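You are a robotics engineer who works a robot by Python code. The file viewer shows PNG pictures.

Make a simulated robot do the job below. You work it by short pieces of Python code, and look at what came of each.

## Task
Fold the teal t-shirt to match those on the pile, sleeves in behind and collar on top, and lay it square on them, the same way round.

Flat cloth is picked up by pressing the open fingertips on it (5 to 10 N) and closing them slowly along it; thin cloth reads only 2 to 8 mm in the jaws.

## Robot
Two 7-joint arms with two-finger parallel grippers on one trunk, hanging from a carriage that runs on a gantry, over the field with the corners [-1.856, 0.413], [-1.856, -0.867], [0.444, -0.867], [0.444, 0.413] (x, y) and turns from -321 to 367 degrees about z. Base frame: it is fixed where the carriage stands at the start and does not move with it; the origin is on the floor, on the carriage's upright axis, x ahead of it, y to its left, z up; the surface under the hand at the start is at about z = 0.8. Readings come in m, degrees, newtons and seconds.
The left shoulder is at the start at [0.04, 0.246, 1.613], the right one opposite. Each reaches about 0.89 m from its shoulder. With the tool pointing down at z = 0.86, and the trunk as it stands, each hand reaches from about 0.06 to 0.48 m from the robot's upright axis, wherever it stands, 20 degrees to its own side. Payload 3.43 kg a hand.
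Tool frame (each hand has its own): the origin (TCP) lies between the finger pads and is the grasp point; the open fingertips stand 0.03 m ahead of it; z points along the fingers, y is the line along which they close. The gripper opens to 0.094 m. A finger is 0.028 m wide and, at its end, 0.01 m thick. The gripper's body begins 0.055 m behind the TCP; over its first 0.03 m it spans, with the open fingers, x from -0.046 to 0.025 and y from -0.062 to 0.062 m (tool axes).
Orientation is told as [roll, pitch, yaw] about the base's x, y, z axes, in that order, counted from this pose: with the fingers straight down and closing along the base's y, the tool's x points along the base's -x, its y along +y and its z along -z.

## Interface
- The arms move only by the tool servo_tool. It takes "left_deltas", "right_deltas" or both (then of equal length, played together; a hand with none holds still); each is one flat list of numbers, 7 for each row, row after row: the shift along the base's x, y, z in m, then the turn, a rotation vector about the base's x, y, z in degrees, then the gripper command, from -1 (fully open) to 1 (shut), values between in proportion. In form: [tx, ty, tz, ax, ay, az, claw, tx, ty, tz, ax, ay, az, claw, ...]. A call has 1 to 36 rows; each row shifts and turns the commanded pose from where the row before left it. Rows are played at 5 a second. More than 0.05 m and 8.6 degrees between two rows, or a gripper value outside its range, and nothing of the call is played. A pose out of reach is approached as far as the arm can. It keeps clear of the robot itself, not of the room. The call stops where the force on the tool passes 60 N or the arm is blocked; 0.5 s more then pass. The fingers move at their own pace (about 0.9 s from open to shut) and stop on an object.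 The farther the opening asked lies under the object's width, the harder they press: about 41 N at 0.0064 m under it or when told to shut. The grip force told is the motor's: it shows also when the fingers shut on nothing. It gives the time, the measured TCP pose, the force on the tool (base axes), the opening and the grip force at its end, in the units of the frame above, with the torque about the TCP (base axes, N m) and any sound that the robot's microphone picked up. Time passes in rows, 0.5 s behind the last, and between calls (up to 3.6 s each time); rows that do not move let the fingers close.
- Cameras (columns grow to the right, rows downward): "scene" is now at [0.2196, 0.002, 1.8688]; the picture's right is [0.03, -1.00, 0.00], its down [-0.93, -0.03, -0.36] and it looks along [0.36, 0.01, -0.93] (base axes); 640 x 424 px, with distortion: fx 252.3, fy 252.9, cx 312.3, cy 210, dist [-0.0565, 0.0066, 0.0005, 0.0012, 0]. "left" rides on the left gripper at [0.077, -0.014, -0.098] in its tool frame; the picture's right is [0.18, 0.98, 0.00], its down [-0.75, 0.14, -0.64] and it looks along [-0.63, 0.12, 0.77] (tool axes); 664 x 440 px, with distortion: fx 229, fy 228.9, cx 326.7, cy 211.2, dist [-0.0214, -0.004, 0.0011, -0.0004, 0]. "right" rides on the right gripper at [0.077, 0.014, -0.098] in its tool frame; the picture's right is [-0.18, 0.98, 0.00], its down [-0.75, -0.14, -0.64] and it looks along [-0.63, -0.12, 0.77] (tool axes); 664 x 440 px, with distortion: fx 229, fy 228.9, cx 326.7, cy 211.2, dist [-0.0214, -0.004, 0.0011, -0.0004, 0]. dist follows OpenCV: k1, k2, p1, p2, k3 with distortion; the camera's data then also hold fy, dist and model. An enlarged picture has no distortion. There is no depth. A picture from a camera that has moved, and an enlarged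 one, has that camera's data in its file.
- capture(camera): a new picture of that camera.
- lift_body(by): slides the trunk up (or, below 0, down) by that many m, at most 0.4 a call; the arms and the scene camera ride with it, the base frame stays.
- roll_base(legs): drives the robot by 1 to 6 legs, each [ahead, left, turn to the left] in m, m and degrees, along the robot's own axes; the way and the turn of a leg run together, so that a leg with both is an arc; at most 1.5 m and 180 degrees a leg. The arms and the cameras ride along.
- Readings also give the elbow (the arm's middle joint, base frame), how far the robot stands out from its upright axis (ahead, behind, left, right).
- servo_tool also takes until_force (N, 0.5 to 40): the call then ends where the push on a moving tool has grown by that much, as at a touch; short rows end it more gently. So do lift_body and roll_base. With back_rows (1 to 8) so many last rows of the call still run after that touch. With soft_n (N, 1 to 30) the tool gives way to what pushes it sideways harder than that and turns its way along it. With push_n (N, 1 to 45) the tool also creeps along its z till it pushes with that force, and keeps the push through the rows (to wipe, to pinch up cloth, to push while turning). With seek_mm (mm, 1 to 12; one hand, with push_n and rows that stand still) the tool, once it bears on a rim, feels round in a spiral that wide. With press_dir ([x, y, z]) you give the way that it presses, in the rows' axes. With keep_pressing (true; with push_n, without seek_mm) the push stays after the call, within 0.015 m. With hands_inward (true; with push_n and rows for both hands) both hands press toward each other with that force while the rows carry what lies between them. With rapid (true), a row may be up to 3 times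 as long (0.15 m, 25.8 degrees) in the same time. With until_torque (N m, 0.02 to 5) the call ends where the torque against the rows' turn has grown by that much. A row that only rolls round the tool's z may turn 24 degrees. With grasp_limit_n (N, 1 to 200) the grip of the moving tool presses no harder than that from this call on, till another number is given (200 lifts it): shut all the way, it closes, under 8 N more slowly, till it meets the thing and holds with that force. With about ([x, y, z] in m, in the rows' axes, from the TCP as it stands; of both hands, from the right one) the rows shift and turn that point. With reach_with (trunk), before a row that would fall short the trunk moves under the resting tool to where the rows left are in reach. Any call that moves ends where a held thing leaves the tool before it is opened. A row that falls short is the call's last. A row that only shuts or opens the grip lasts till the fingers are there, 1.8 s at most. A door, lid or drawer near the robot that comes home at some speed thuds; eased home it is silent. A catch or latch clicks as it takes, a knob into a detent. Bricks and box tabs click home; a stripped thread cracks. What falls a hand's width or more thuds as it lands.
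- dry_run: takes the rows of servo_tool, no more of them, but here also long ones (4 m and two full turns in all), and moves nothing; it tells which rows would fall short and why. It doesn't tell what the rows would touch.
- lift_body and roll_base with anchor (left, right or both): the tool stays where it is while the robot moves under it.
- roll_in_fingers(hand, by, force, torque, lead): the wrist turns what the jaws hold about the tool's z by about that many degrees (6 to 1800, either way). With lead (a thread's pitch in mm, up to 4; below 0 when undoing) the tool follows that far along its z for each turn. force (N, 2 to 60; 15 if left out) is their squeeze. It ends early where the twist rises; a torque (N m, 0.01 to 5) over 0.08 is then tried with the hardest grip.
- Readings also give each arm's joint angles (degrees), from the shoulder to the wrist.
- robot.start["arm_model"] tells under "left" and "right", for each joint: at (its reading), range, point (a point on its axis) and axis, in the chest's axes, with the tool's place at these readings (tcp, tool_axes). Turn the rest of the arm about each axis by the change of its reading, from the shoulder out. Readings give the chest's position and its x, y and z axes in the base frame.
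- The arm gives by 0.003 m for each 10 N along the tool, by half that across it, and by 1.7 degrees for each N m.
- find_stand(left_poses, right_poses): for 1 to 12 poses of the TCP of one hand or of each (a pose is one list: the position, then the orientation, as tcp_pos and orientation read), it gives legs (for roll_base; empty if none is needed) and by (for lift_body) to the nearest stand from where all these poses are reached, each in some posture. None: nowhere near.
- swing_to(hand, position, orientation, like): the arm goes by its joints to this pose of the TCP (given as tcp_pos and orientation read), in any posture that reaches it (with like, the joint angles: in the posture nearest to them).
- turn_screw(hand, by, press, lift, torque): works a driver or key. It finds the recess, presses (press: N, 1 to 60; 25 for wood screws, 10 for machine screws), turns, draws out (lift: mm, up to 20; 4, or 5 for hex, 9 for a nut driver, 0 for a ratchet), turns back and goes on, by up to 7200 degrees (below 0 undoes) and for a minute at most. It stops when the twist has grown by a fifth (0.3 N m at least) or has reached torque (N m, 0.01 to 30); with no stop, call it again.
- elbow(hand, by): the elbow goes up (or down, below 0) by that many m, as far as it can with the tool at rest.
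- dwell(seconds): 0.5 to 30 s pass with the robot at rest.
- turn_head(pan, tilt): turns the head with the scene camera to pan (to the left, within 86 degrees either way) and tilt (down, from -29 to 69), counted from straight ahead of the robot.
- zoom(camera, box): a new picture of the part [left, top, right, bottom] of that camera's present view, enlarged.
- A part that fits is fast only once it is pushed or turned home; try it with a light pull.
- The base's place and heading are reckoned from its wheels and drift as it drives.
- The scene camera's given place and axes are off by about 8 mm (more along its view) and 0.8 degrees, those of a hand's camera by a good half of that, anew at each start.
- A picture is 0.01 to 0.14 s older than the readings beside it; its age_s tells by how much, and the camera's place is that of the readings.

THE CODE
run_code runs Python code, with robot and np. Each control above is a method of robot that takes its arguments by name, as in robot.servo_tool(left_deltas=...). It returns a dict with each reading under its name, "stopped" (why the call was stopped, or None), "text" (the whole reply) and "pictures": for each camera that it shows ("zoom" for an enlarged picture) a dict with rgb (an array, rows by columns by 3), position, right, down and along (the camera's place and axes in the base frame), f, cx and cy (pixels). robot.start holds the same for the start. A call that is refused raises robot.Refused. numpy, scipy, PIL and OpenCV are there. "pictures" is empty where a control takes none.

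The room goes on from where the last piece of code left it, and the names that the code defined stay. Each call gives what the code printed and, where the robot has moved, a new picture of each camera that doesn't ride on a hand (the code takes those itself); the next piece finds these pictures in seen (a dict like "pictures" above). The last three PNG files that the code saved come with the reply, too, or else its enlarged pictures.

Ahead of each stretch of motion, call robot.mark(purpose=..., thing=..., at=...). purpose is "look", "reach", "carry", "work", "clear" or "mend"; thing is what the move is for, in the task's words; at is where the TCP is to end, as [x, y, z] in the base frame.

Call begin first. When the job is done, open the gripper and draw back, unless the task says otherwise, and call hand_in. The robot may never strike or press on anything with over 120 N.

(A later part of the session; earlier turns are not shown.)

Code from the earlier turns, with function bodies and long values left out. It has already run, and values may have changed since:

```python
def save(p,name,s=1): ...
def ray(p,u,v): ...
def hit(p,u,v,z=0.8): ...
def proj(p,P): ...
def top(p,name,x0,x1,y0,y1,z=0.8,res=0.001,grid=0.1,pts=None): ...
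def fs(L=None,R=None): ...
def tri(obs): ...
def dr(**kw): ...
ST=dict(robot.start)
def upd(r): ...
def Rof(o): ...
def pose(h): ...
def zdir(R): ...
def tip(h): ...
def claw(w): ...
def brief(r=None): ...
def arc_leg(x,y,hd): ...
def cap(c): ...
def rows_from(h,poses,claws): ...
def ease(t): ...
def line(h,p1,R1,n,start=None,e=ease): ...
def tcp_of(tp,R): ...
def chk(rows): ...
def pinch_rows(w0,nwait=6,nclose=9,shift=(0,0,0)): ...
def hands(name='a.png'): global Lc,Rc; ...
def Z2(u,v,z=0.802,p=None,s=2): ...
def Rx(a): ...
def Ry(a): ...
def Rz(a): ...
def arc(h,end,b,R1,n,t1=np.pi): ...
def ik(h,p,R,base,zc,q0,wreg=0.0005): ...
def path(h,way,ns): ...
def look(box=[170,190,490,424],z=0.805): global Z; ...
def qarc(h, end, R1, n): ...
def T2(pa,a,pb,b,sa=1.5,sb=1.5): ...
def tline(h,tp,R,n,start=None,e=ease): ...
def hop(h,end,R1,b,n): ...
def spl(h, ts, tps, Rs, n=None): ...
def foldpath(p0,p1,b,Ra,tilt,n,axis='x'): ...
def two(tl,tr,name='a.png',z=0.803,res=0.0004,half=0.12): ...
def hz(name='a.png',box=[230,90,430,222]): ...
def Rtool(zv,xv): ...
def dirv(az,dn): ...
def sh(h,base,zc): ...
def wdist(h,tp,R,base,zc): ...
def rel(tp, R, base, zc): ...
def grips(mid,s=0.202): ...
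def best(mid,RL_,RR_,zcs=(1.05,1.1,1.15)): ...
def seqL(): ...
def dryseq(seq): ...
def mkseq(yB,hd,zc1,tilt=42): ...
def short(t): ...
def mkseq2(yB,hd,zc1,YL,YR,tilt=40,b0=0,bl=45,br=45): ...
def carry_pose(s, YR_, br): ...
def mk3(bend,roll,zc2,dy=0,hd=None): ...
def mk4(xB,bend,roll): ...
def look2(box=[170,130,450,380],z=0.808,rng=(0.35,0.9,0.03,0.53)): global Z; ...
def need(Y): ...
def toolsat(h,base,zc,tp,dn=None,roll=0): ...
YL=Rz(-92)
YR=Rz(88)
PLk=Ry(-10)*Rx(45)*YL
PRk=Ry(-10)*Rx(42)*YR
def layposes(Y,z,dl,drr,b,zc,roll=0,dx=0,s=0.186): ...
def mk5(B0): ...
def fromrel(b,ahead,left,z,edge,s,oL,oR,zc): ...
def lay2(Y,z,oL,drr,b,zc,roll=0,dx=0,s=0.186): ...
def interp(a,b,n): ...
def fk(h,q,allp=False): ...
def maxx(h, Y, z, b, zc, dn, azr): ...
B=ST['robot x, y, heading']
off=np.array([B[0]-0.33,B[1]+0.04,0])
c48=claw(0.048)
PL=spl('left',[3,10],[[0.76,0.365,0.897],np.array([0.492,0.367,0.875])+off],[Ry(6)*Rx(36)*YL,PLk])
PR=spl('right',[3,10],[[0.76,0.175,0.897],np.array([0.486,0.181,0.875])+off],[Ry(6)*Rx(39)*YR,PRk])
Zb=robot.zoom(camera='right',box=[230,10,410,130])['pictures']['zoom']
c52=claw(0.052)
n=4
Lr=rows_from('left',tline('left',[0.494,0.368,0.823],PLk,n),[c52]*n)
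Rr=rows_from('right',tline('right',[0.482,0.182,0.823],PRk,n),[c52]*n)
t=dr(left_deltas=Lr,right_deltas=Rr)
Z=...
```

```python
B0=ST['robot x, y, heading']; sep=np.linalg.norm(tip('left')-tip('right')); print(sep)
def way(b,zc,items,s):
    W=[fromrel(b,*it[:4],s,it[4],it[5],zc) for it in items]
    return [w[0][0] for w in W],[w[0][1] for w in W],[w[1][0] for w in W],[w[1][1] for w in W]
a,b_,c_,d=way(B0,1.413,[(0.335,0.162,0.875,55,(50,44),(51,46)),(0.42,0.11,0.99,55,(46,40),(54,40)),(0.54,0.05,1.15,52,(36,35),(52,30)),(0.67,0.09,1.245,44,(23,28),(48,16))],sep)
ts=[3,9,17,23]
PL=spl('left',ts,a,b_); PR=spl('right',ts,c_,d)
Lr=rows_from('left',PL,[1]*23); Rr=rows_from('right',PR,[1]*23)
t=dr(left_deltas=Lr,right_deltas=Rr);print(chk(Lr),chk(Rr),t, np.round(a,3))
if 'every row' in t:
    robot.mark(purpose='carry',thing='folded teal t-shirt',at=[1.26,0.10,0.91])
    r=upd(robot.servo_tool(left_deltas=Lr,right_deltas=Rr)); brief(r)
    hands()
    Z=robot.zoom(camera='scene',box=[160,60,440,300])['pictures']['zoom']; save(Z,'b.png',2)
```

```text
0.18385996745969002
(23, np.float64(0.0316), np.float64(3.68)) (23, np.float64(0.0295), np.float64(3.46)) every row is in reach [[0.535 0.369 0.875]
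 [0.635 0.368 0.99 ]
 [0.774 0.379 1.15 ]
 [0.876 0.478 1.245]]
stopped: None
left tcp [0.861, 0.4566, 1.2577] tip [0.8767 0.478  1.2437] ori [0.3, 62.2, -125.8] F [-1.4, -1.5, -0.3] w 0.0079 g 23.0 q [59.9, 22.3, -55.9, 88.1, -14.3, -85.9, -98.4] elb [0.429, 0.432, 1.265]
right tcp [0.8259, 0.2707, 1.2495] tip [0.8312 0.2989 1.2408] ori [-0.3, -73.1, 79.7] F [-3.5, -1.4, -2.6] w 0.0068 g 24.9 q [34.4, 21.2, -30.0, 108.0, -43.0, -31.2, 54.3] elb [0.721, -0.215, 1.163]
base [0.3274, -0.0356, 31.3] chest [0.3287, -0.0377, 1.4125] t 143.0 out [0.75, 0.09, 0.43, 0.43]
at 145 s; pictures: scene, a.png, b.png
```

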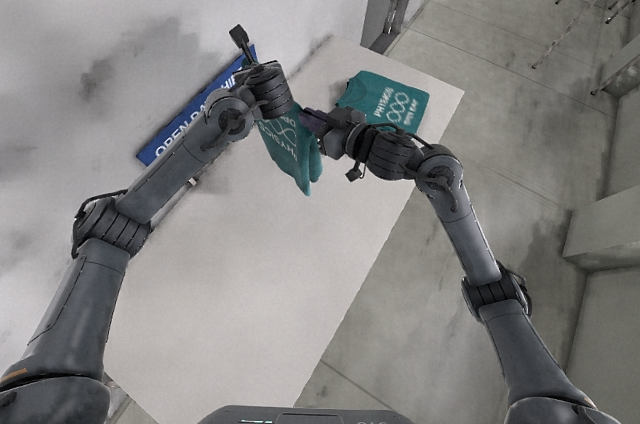

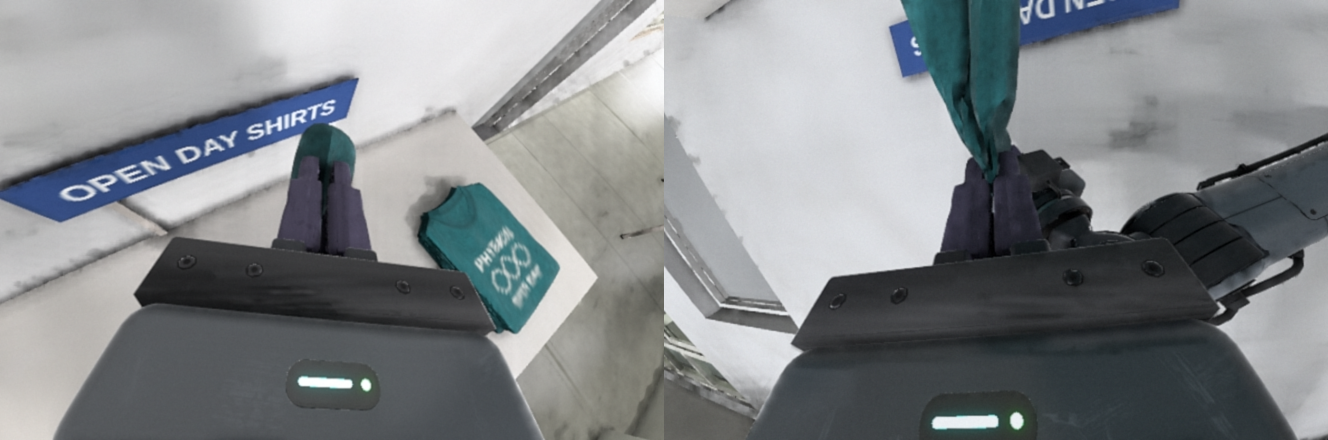

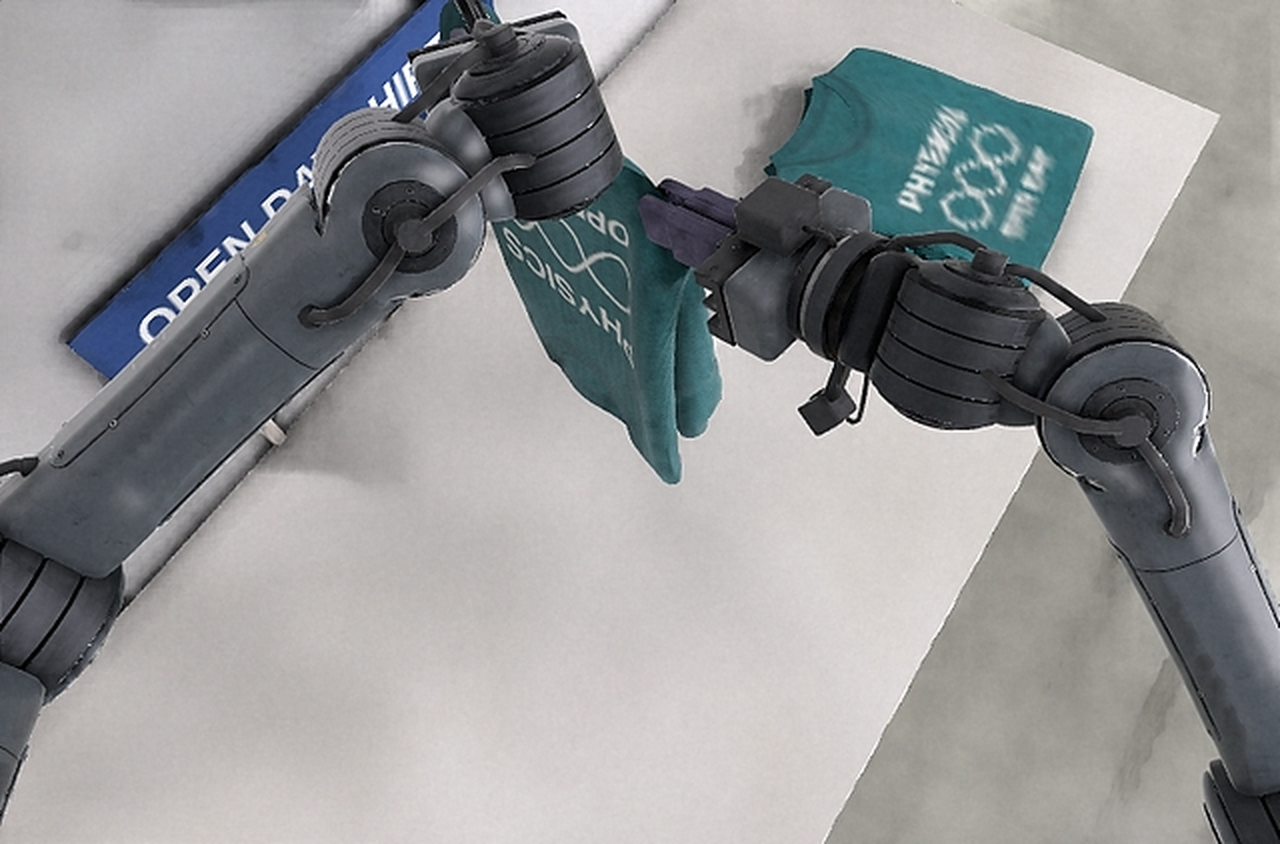

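```python
Zh=robot.zoom(camera='scene',box=[250,115,345,205])['pictures']['zoom']; save(Zh,'a.png',2)
hd=-21
C=[0.444,0.35,hd]
def lay3(Y,z,oL,oR,b,zc,roll=0,dx=0):
    gl,gr=grips([need(Y)+dx,Y,z],sep); rr=np.radians(roll); up=np.array([0,-np.sin(rr),np.cos(rr)])
    return ((gl,Rtool(dirv(*oL),up)),(gr,Rtool(dirv(*oR),-up)),b,zc)
a=fromrel(C,0.67,0.09,1.245,44,sep,(23,28),(48,16),1.413); a2=a[:3]+(1.12,)
D=[0.444,0.22,hd]; E=[0.444,0.10,hd]
k=[a,a2,lay3(0.45,1.225,(-17,25),(30,2),C,1.12),lay3(0.33,1.10,(-17,24),(24,4),C,1.12),lay3(0.28,1.05,(-16,22),(24,5),D,1.12),lay3(0.22,0.99,(-15,22),(22,8),D,1.08),
   lay3(0.16,0.94,(-14,22),(21,10),E,1.05,10),lay3(0.115,0.905,(-14,23),(19,10),E,1.04,20,-0.005)]
seq=[]
for i,n_ in enumerate((4,9,4,4,3,4,3)): seq+=interp(k[i],k[i+1],n_)
print(len(seq),short(dryseq(seq)))
```

```text
31 right hand would fall short: row 28, 29 (row 28: joint 2 at its end (1 is at the shoulder); short by 0.015 m and 2.0 degrees; the last pose is in reach with the trunk moved by -0.15 m
at 145 s; pictures: scene, a.png
```

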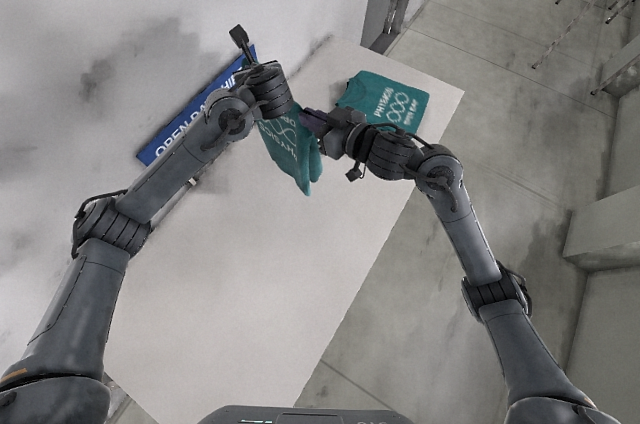

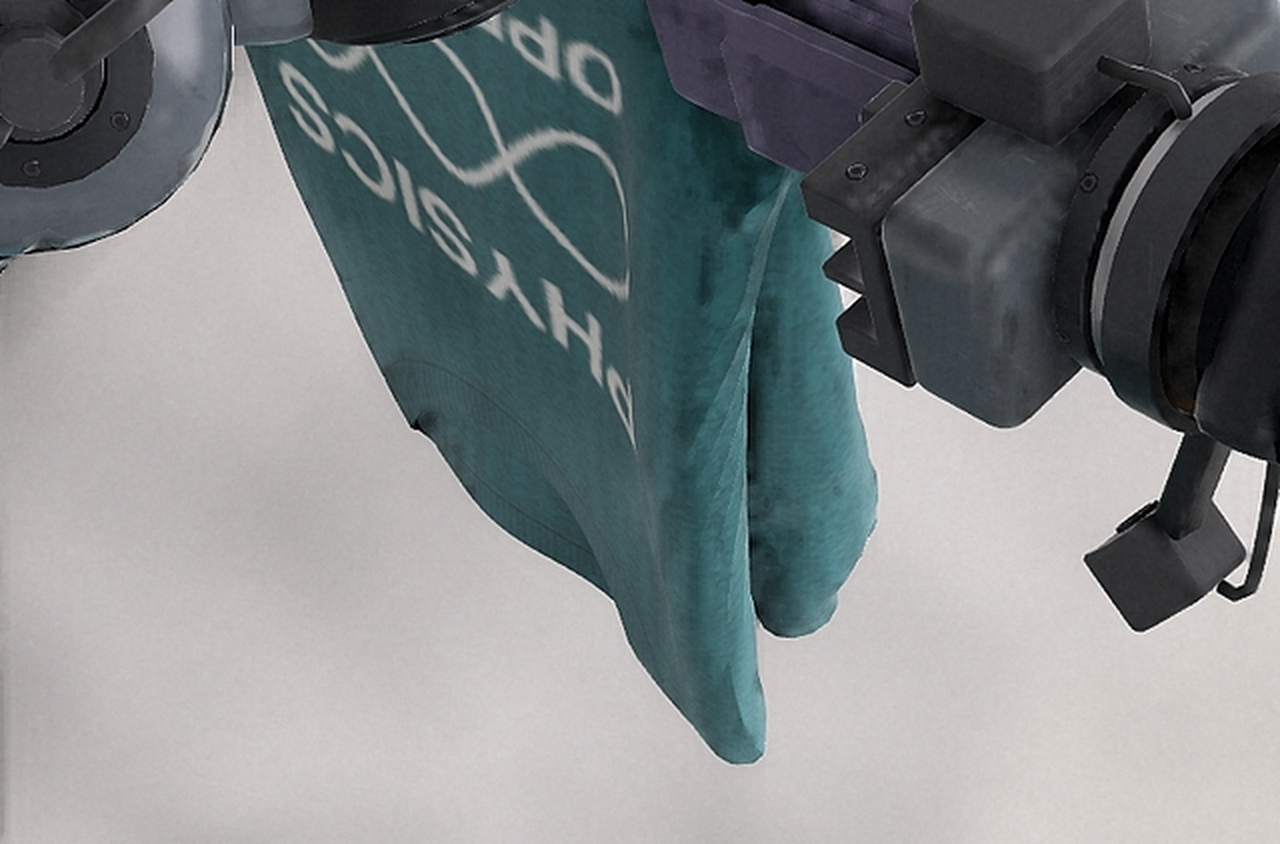

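```python
leg=arc_leg(0.444,0.35,-21); print(leg)
r=upd(robot.roll_base(legs=[leg])); print(r['text'][-100:]); brief(r)
hands()
Z=robot.zoom(camera='scene',box=[160,20,440,260])['pictures']['zoom']; save(Z,'b.png',2)
```

```text
[0.1561055000567635, 0.3868688290469009, -52.3]
.9259, -0.3779, -0.0003], [0.3779, 0.9259, 0.0], [0.0003, -0.0001, 1.0]]
head pan, tilt: [1.8, 68.8]
stopped: None
left tcp [1.1579, 0.2056, 1.2571] tip [1.1844 0.2059 1.2431] ori [0.2, 62.2, -179.1] F [-1.6, -0.4, -0.7] w 0.0077 g 21.9 q [59.9, 22.3, -56.0, 88.1, -14.3, -85.9, -98.4] elb [0.881, 0.538, 1.265]
right tcp [0.9878, 0.1226, 1.2491] tip [1.0136 0.1352 1.2404] ori [-0.2, -73.1, 26.3] F [-2.3, 1.8, -1.3] w 0.0068 g 24.5 q [34.3, 21.3, -30.0, 108.0, -43.0, -31.1, 54.3] elb [0.536, -0.083, 1.162]
base [0.4446, 0.3368, -22.1] chest [0.4438, 0.3372, 1.4125] t 147.9 out [0.75, 0.09, 0.43, 0.43]
at 149 s; pictures: scene, a.png, b.png
```

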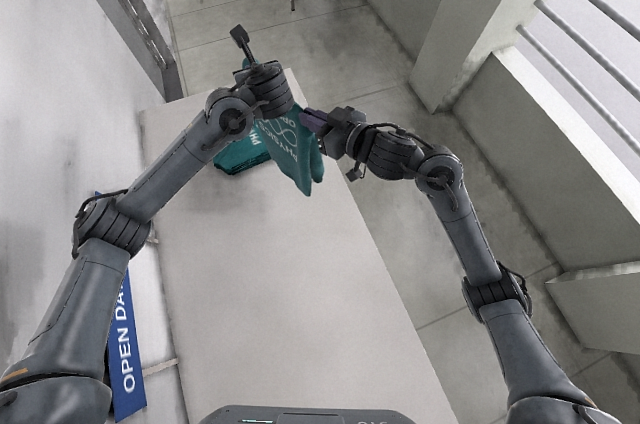

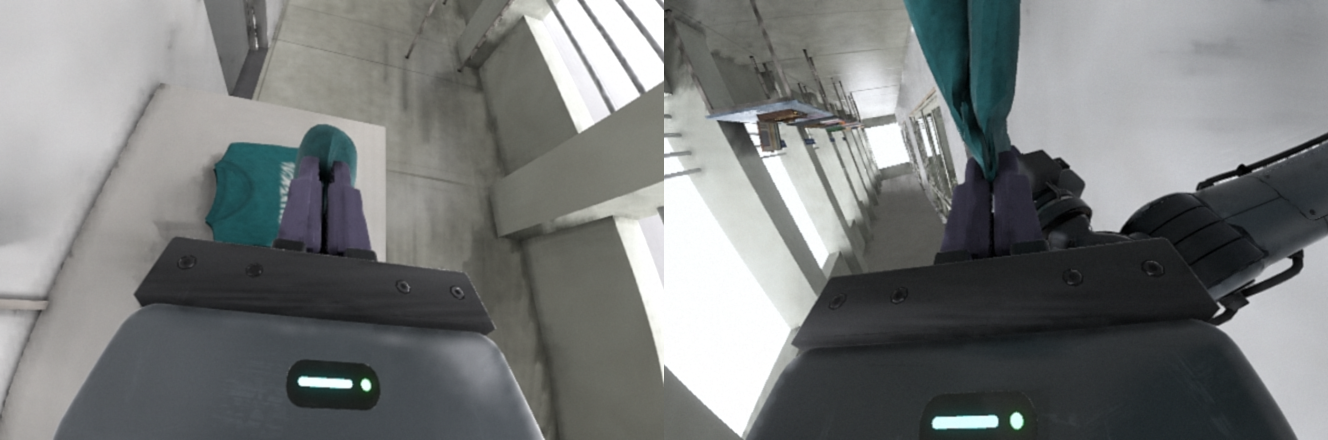

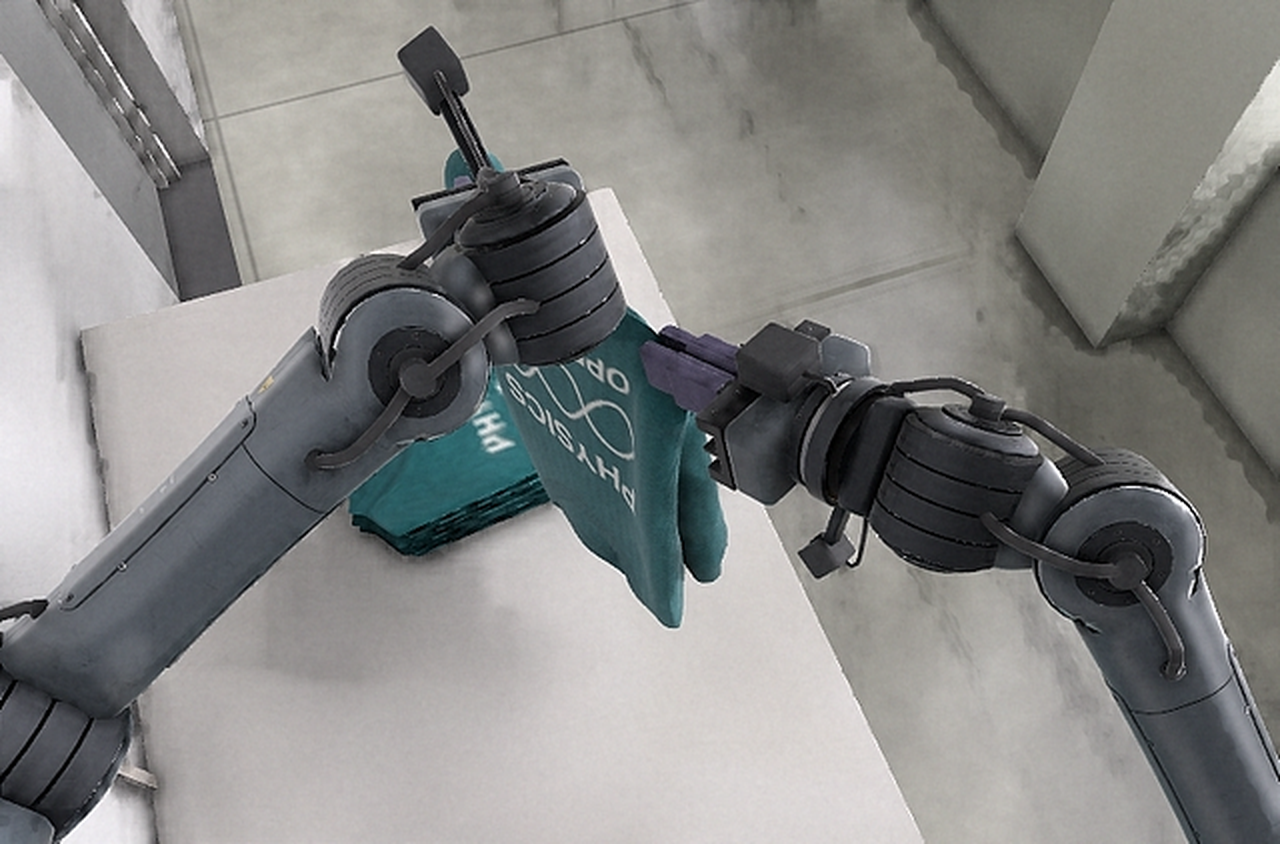

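```python
LcC=Lc; ZC=Z
Zl=robot.zoom(camera='left',box=[180,110,400,256])['pictures']['zoom']; top(Zl,'c.png',1.1,1.6,0.0,0.55,z=0.858,res=0.0006,grid=0.05)
robot.mark(purpose='carry',thing='folded teal t-shirt',at=[1.26,0.10,0.91])
r=upd(robot.lift_body(by=-0.28,anchor='both')); print(r['text'][-100:]); brief(r)
robot.mark(purpose='look',thing='pile',at=list(ST['right_tcp_pos']))
r=upd(robot.turn_head(pan=18,tilt=42))
S4=cap('scene'); save(S4,'b.png',2); hands()
```

```text
[[0.9257, -0.3782, -0.0002], [0.3782, 0.9257, 0.0], [0.0002, 0.0, 1.0]]
head pan, tilt: [1.8, 68.8]
stopped: None
left tcp [1.1577, 0.205, 1.258] tip [1.1842 0.2053 1.244 ] ori [0.4, 62.2, -179.0] F [-1.4, 1.7, 0.5] w 0.0077 g 21.4 q [79.0, 5.4, -29.0, 77.2, -24.0, -101.1, -119.3] elb [0.893, 0.438, 1.0959]
right tcp [0.9882, 0.1227, 1.25] tip [1.014  0.1353 1.2413] ori [-0.2, -73.1, 26.3] F [-2.6, 2.0, -2.8] w 0.0068 g 24.4 q [75.7, 14.2, -23.9, 98.0, -78.8, -31.3, 92.2] elb [0.665, -0.095, 1.079]
base [0.4448, 0.337, -22.1] chest [0.444, 0.3374, 1.1333] t 154.1 out [0.75, 0.09, 0.34, 0.39]
at 156 s; pictures: scene, c.png, b.png, a.png
```

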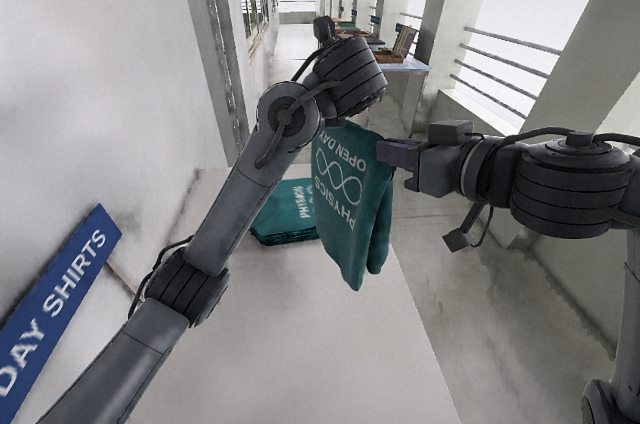

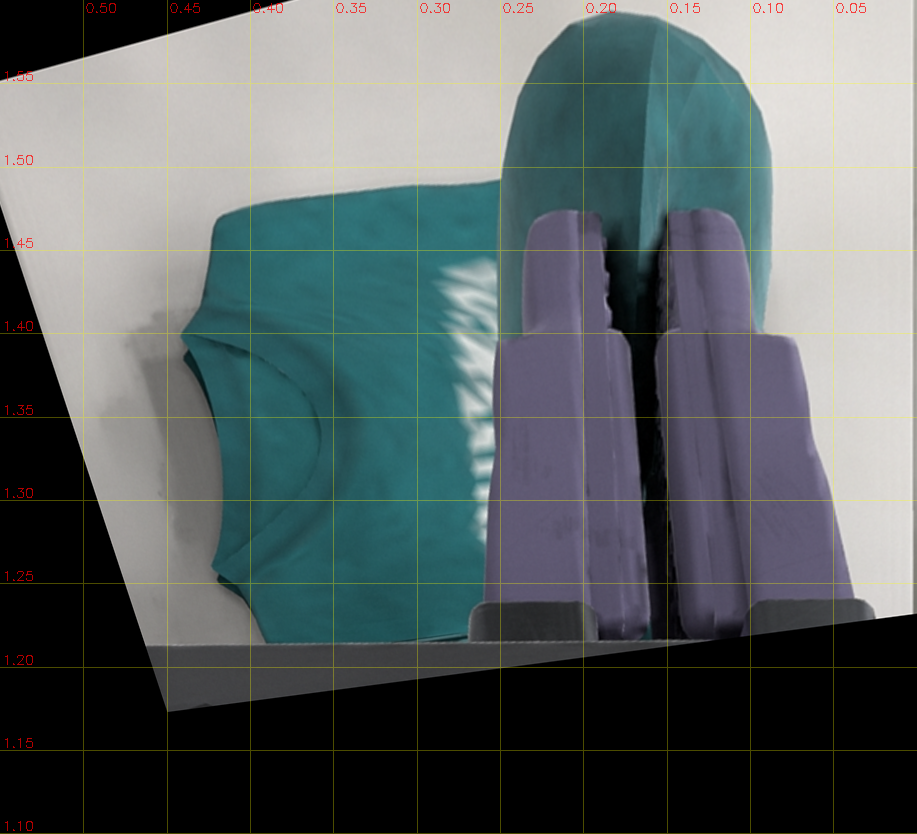

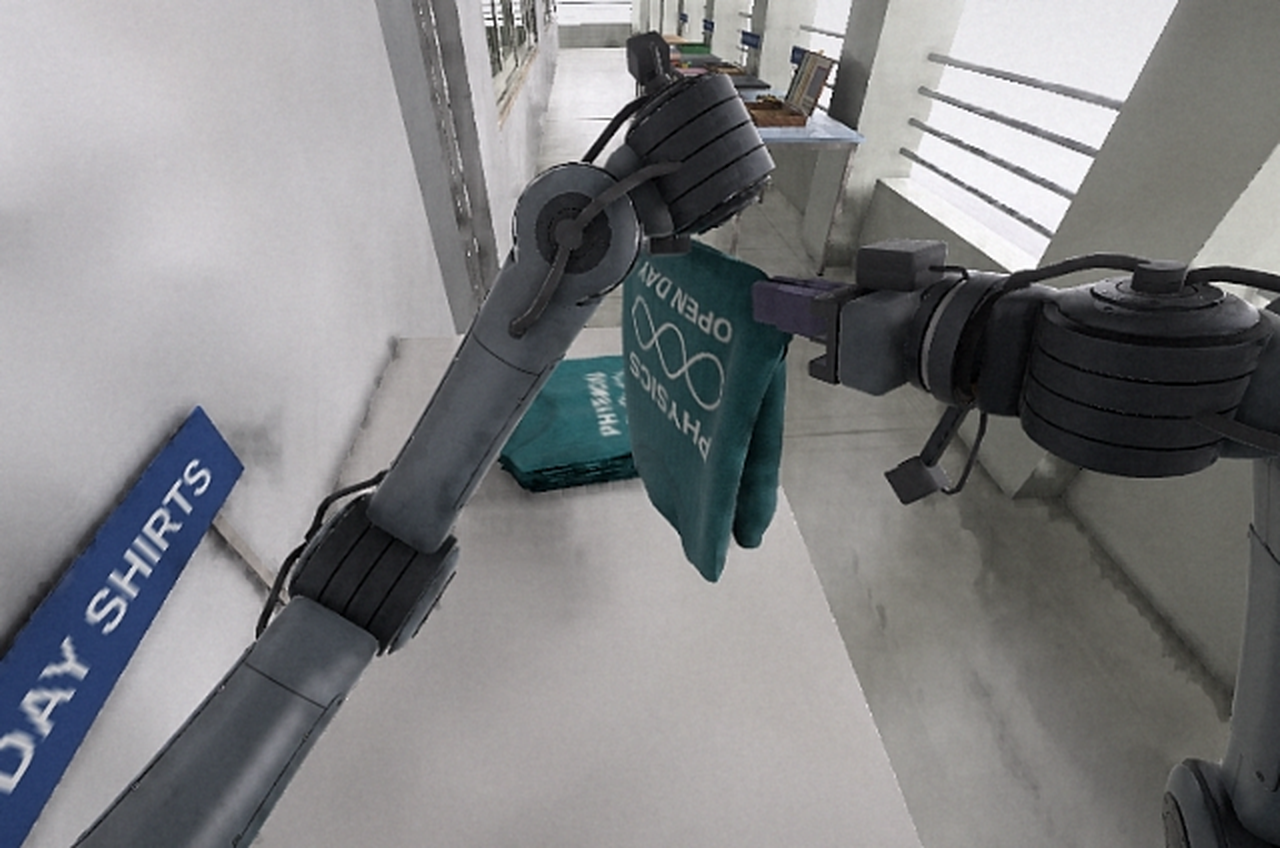

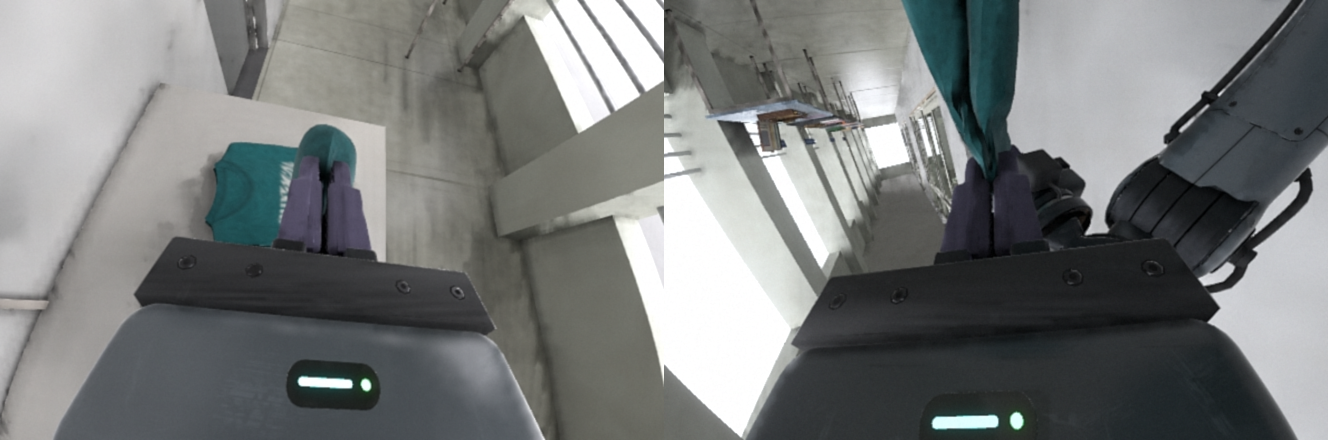

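```python
print('near shoulder',T2(S4,(714,580),ZC,(674,626),2,2))
print('hem corner',T2(S4,(748,546),ZC,(708,581),2,2))
print('tips',tip('left'),tip('right'))
Z4=robot.zoom(camera='scene',box=[240,130,410,300])['pictures']['zoom']; save(Z4,'a.png',2)
top(Z4,'c.png',1.1,1.6,0.0,0.55,z=0.858,res=0.0006,grid=0.05)
```

```text
near shoulder (array([0.9738, 0.1479, 0.9127]), [array([-0.2, -0.1]), array([0.2, 0.1])])
hem corner (array([0.9968, 0.106 , 0.939 ]), [array([0.5, 0.3]), array([-0.6, -0.2])])
tips [1.18443577 0.20530608 1.24330859] [1.01407935 0.13542414 1.24057899]
at 156 s; pictures: a.png, c.png
```

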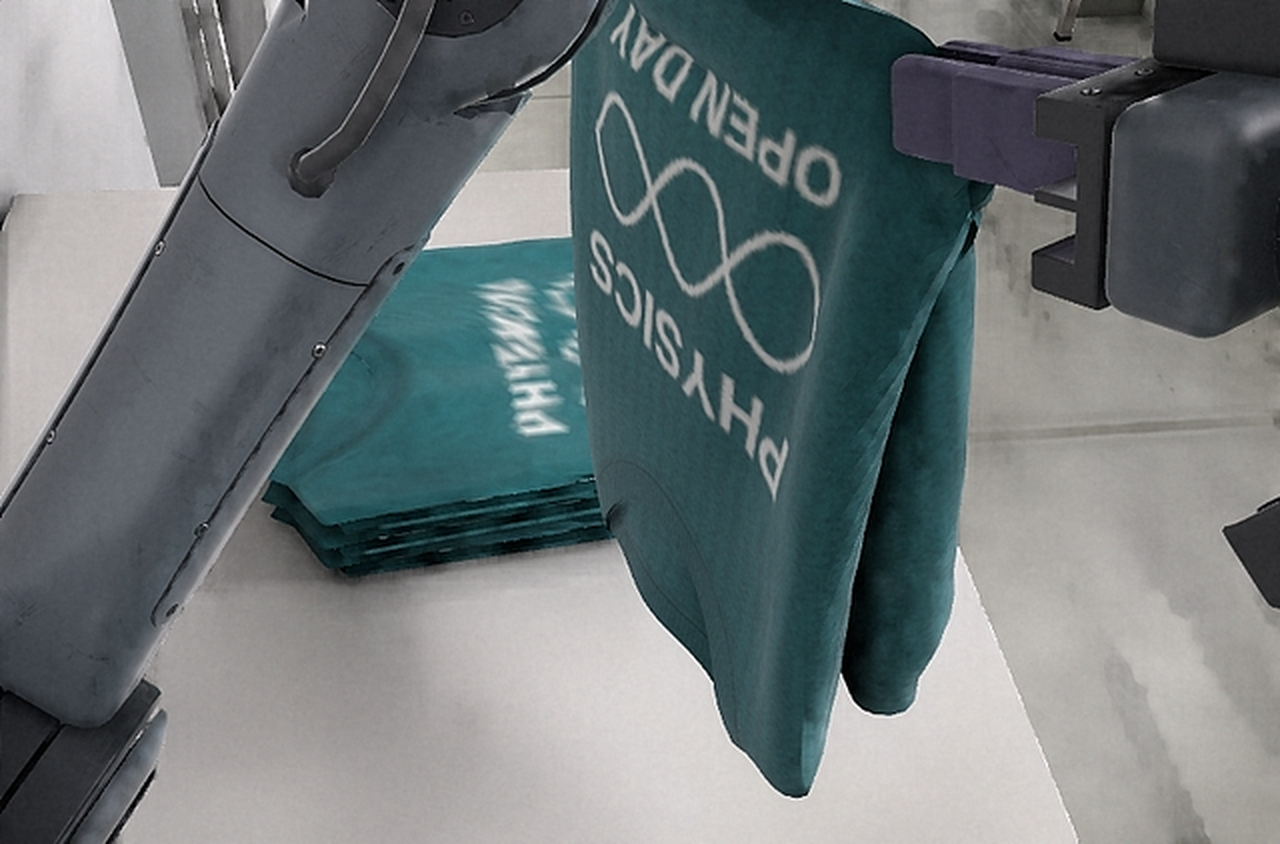

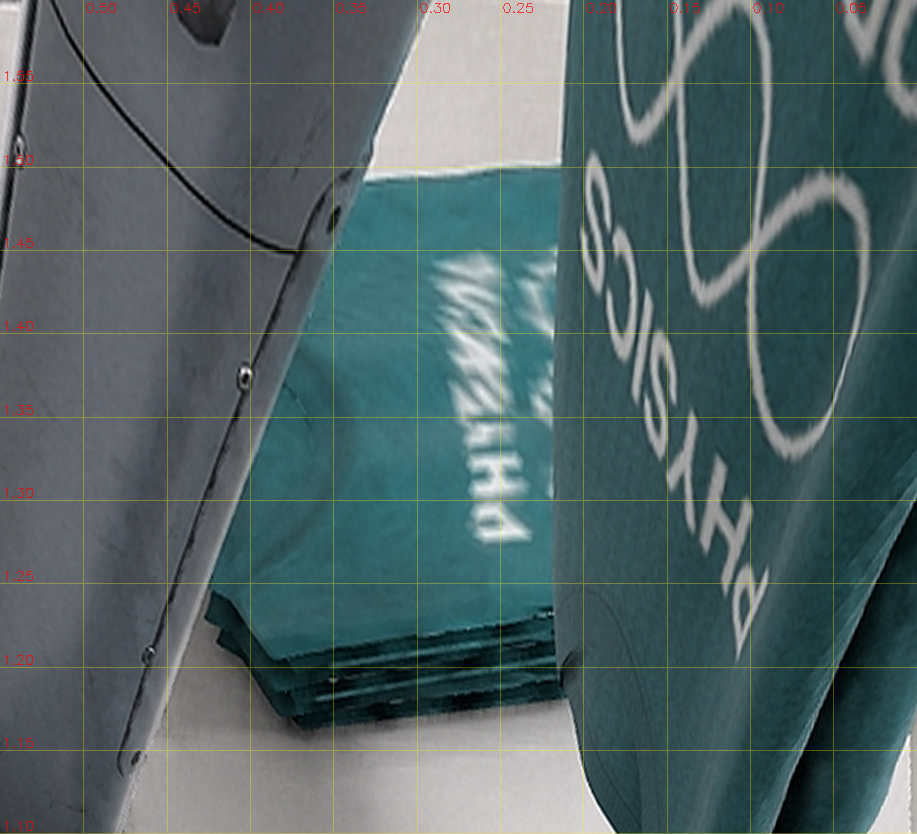

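```python
def need(Y): return 1.379-(Y-0.093)*0.133-0.0065
def laypath(items,ts):
    W=[lay3(it[0],it[1],it[2],it[3],None,None,*it[4:]) for it in items]
    PL=spl('left',ts,[w[0][0] for w in W],[w[0][1] for w in W]); PR=spl('right',ts,[w[1][0] for w in W],[w[1][1] for w in W])
    n=ts[-1]; return rows_from('left',PL,[1]*n),rows_from('right',PR,[1]*n)
Lr,Rr=laypath([(0.33,1.243,(-9,27),(29,10),0,-0.075),(0.415,1.235,(-15,26),(30,4),0,-0.012),(0.428,1.205,(-17,25),(30,3),0,-0.006)],[9,16,19])
t=dr(left_deltas=Lr,right_deltas=Rr);print(chk(Lr),chk(Rr),t)
if 'every row' in t:
    robot.mark(purpose='carry',thing='folded teal t-shirt: onto the pile',at=[1.25,0.09,0.91])
    r=upd(robot.servo_tool(left_deltas=Lr,right_deltas=Rr)); brief(r); hands()
    Z=robot.zoom(camera='scene',box=[200,70,420,280])['pictures']['zoom']; save(Z,'b.png',2)
```

```text
(19, np.float64(0.0306), np.float64(1.09)) (19, np.float64(0.0335), np.float64(0.87)) every row is in reach
stopped: None
left tcp [1.3872, 0.4494, 1.2173] tip [1.4132 0.4414 1.2047] ori [-0.6, 65.1, 162.2] F [-2.2, 1.2, 1.5] w 0.0077 g 21.3 q [86.7, 25.8, -10.7, 36.6, -37.2, -49.5, -147.2] elb [0.914, 0.565, 1.146]
right tcp [1.2039, 0.3998, 1.2062] tip [1.2299 0.4147 1.2047] ori [2.0, -87.1, 27.8] F [-2.2, 1.6, -0.6] w 0.0068 g 24.1 q [100.7, -23.5, -90.9, 31.8, -9.0, -2.2, 99.8] elb [0.721, 0.135, 1.188]
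base [0.4448, 0.337, -22.1] chest [0.4442, 0.3374, 1.1326] t 160.0 out [0.86, 0.09, 0.53, 0.32]
at 162 s; pictures: scene, a.png, b.png
```

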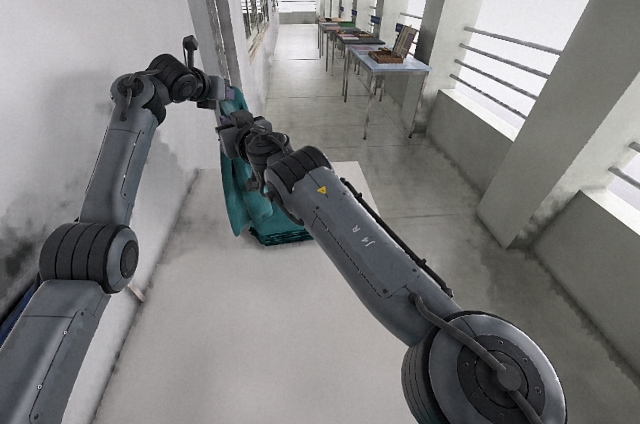

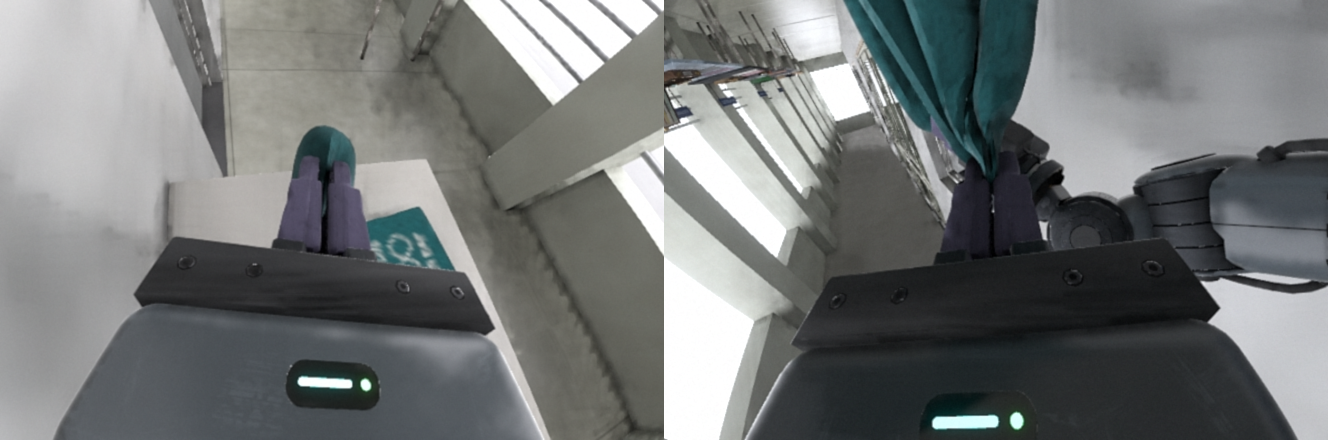

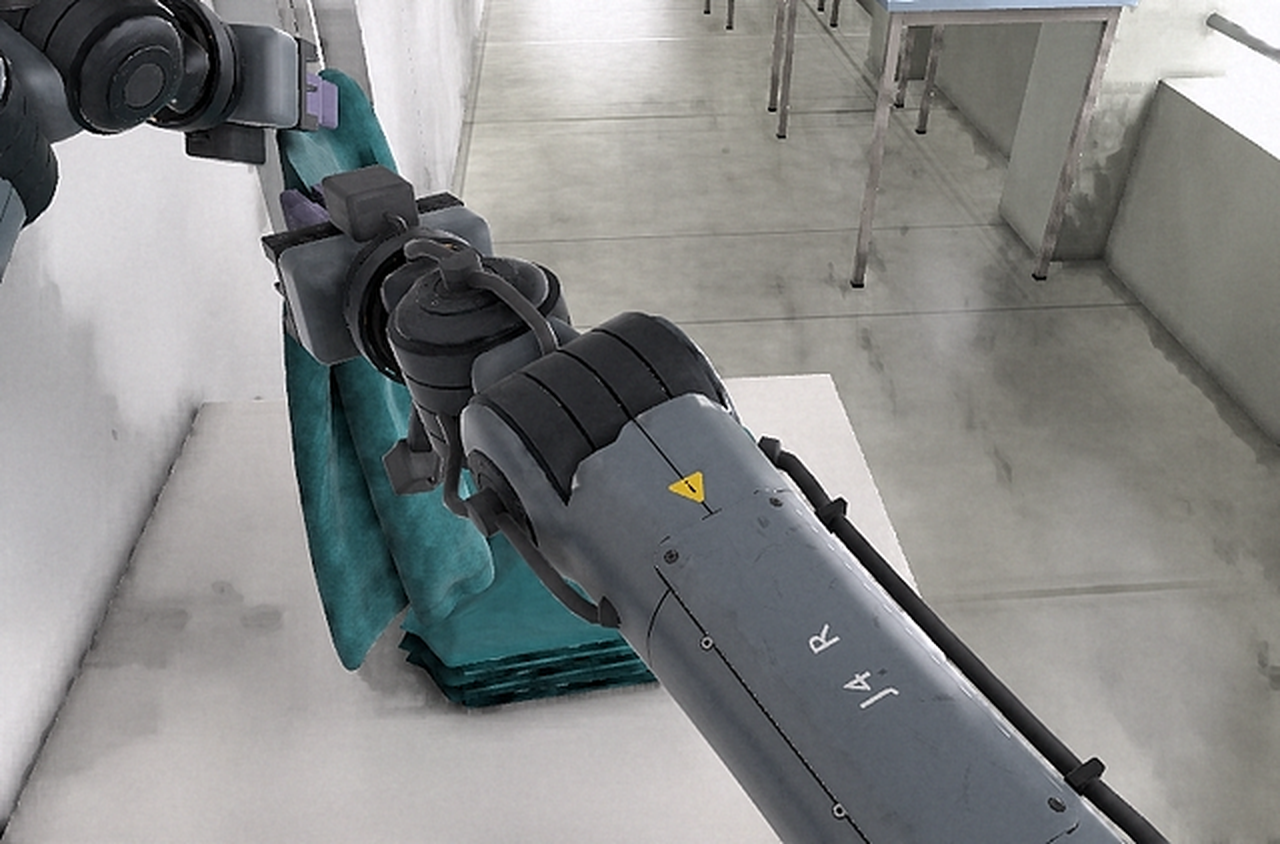

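```python
def atx(p,u,v,x): d=ray(p,u,v); o=np.array(p['position']); return (o+d*(x-o[0])/d[0]).round(3)
for nm,(u,v) in dict(hembody=(493,575),hemtube=(432,622),front=(350,668)).items(): print(nm,[atx(Z,u/2,v/2,x).tolist() for x in(1.19,1.22,1.26)])
print('pile near corner',hit(Z,445/2,668/2,0.858).round(3),'collar tip',hit(Z,405/2,625/2,0.853).round(3))
Z5=robot.zoom(camera='scene',box=[215,160,325,255])['pictures']['zoom']; save(Z5,'a.png',2)
print('sign top',[ (np.array(S4['position'])+ray(S4,u/2,v/2)*((0.70-S4['position'][1])/ray(S4,u/2,v/2)[1])).round(3) for u,v in[(199,406),(243,468)]])
```

```text
hembody [[1.19, 0.341, 0.964], [1.22, 0.345, 0.937], [1.26, 0.351, 0.9]]
hemtube [[1.19, 0.388, 0.922], [1.22, 0.395, 0.892], [1.26, 0.405, 0.852]]
front [[1.19, 0.455, 0.878], [1.22, 0.465, 0.846], [1.26, 0.48, 0.803]]
pile near corner [1.204 0.389 0.858] collar tip [1.257 0.426 0.853]
sign top [array([1.115, 0.7  , 1.086]), array([1.114, 0.7  , 0.988])]
at 165 s; pictures: a.png
```

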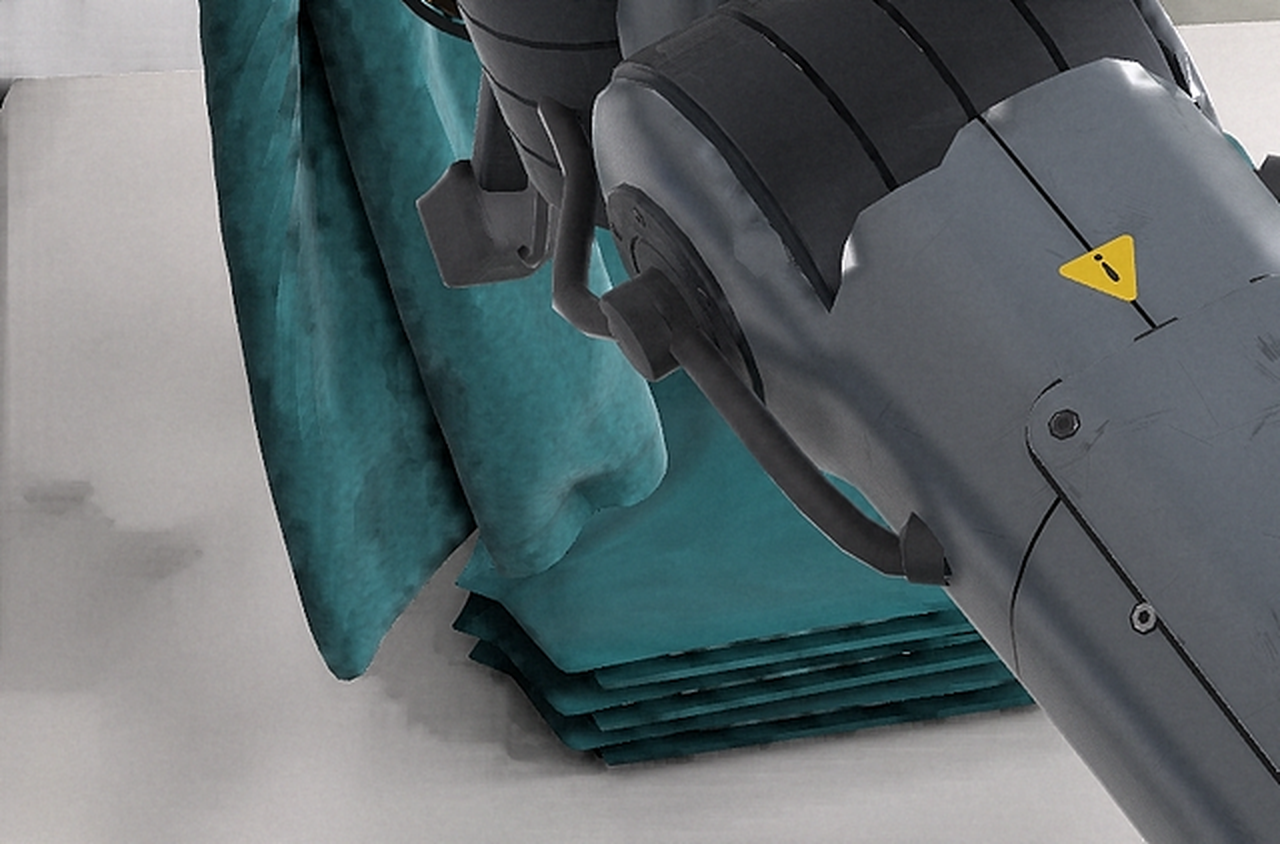

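```python
r=upd(robot.roll_base(legs=[[0,0,2.6]])); print(r['text'][-60:]); brief(r)
Y0=(tip('left')[1]+tip('right')[1])/2; print('Y',Y0)
Lr,Rr=laypath([(Y0-0.004,1.162,(-16,25),(30,4),0,-0.004),(0.41,1.148,(-17,24),(28,4),0,-0.005),(0.355,1.132,(-18,23),(26,5),0,-0.007),(0.315,1.108,(-18,22),(24,6),0,-0.009)],[3,7,11,14])
t=dr(left_deltas=Lr,right_deltas=Rr);print(chk(Lr),chk(Rr),t)
```

```text
.0001], [0.0001, -0.0002, 1.0]]
head pan, tilt: [18.0, 42.1]
stopped: None
left tcp [1.3811, 0.4921, 1.2172] tip [1.4074 0.4853 1.2045] ori [-0.6, 65.0, 164.8] F [-3.1, 1.4, 1.0] w 0.0077 g 21.8 q [86.8, 25.8, -10.7, 36.5, -37.2, -49.5, -147.3] elb [0.903, 0.586, 1.146]
right tcp [1.2004, 0.4346, 1.2059] tip [1.2257 0.4507 1.2044] ori [2.0, -87.1, 30.4] F [-2.7, 2.1, -2.3] w 0.0068 g 24.2 q [100.7, -23.6, -90.8, 31.6, -9.0, -2.1, 99.7] elb [0.7299, 0.148, 1.187]
base [0.4427, 0.3358, -19.5] chest [0.4441, 0.3375, 1.1326] t 165.9 out [0.86, 0.09, 0.53, 0.32]
Y 0.4679651028067152
(14, np.float64(0.0181), np.float64(0.46)) (14, np.float64(0.0178), np.float64(0.88)) every row is in reach
at 167 s; pictures: scene
```

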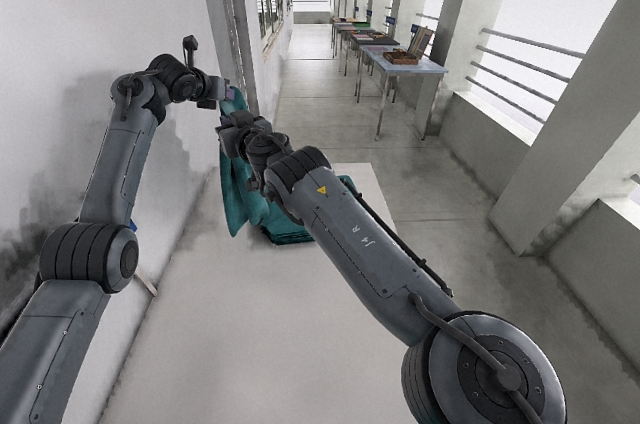

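```python
robot.mark(purpose='carry',thing='folded teal t-shirt: lay it on the pile, collar end first',at=[1.25,0.09,0.91])
r=upd(robot.servo_tool(left_deltas=Lr,right_deltas=Rr)); brief(r); hands()
Z=robot.zoom(camera='scene',box=[205,110,385,270])['pictures']['zoom']; save(Z,'b.png',2)
```

```text
stopped: None
left tcp [1.3982, 0.3356, 1.1199] tip [1.4247 0.3272 1.1086] ori [-0.3, 67.9, 162.0] F [-1.9, 2.3, 1.4] w 0.0077 g 21.8 q [82.1, 13.7, -22.8, 29.2, -20.2, -36.3, -147.5] elb [0.901, 0.509, 1.114]
right tcp [1.2159, 0.2898, 1.1102] tip [1.2431 0.302  1.1072] ori [1.1, -84.3, 23.0] F [-3.0, 3.3, -1.7] w 0.0068 g 24.6 q [92.7, -3.3, -94.2, 52.4, -5.0, -11.4, 96.1] elb [0.733, 0.027, 1.145]
base [0.4427, 0.3358, -19.5] chest [0.4441, 0.3373, 1.1316] t 170.3 out [0.93, 0.09, 0.4, 0.31]
at 172 s; pictures: scene, a.png, b.png
```

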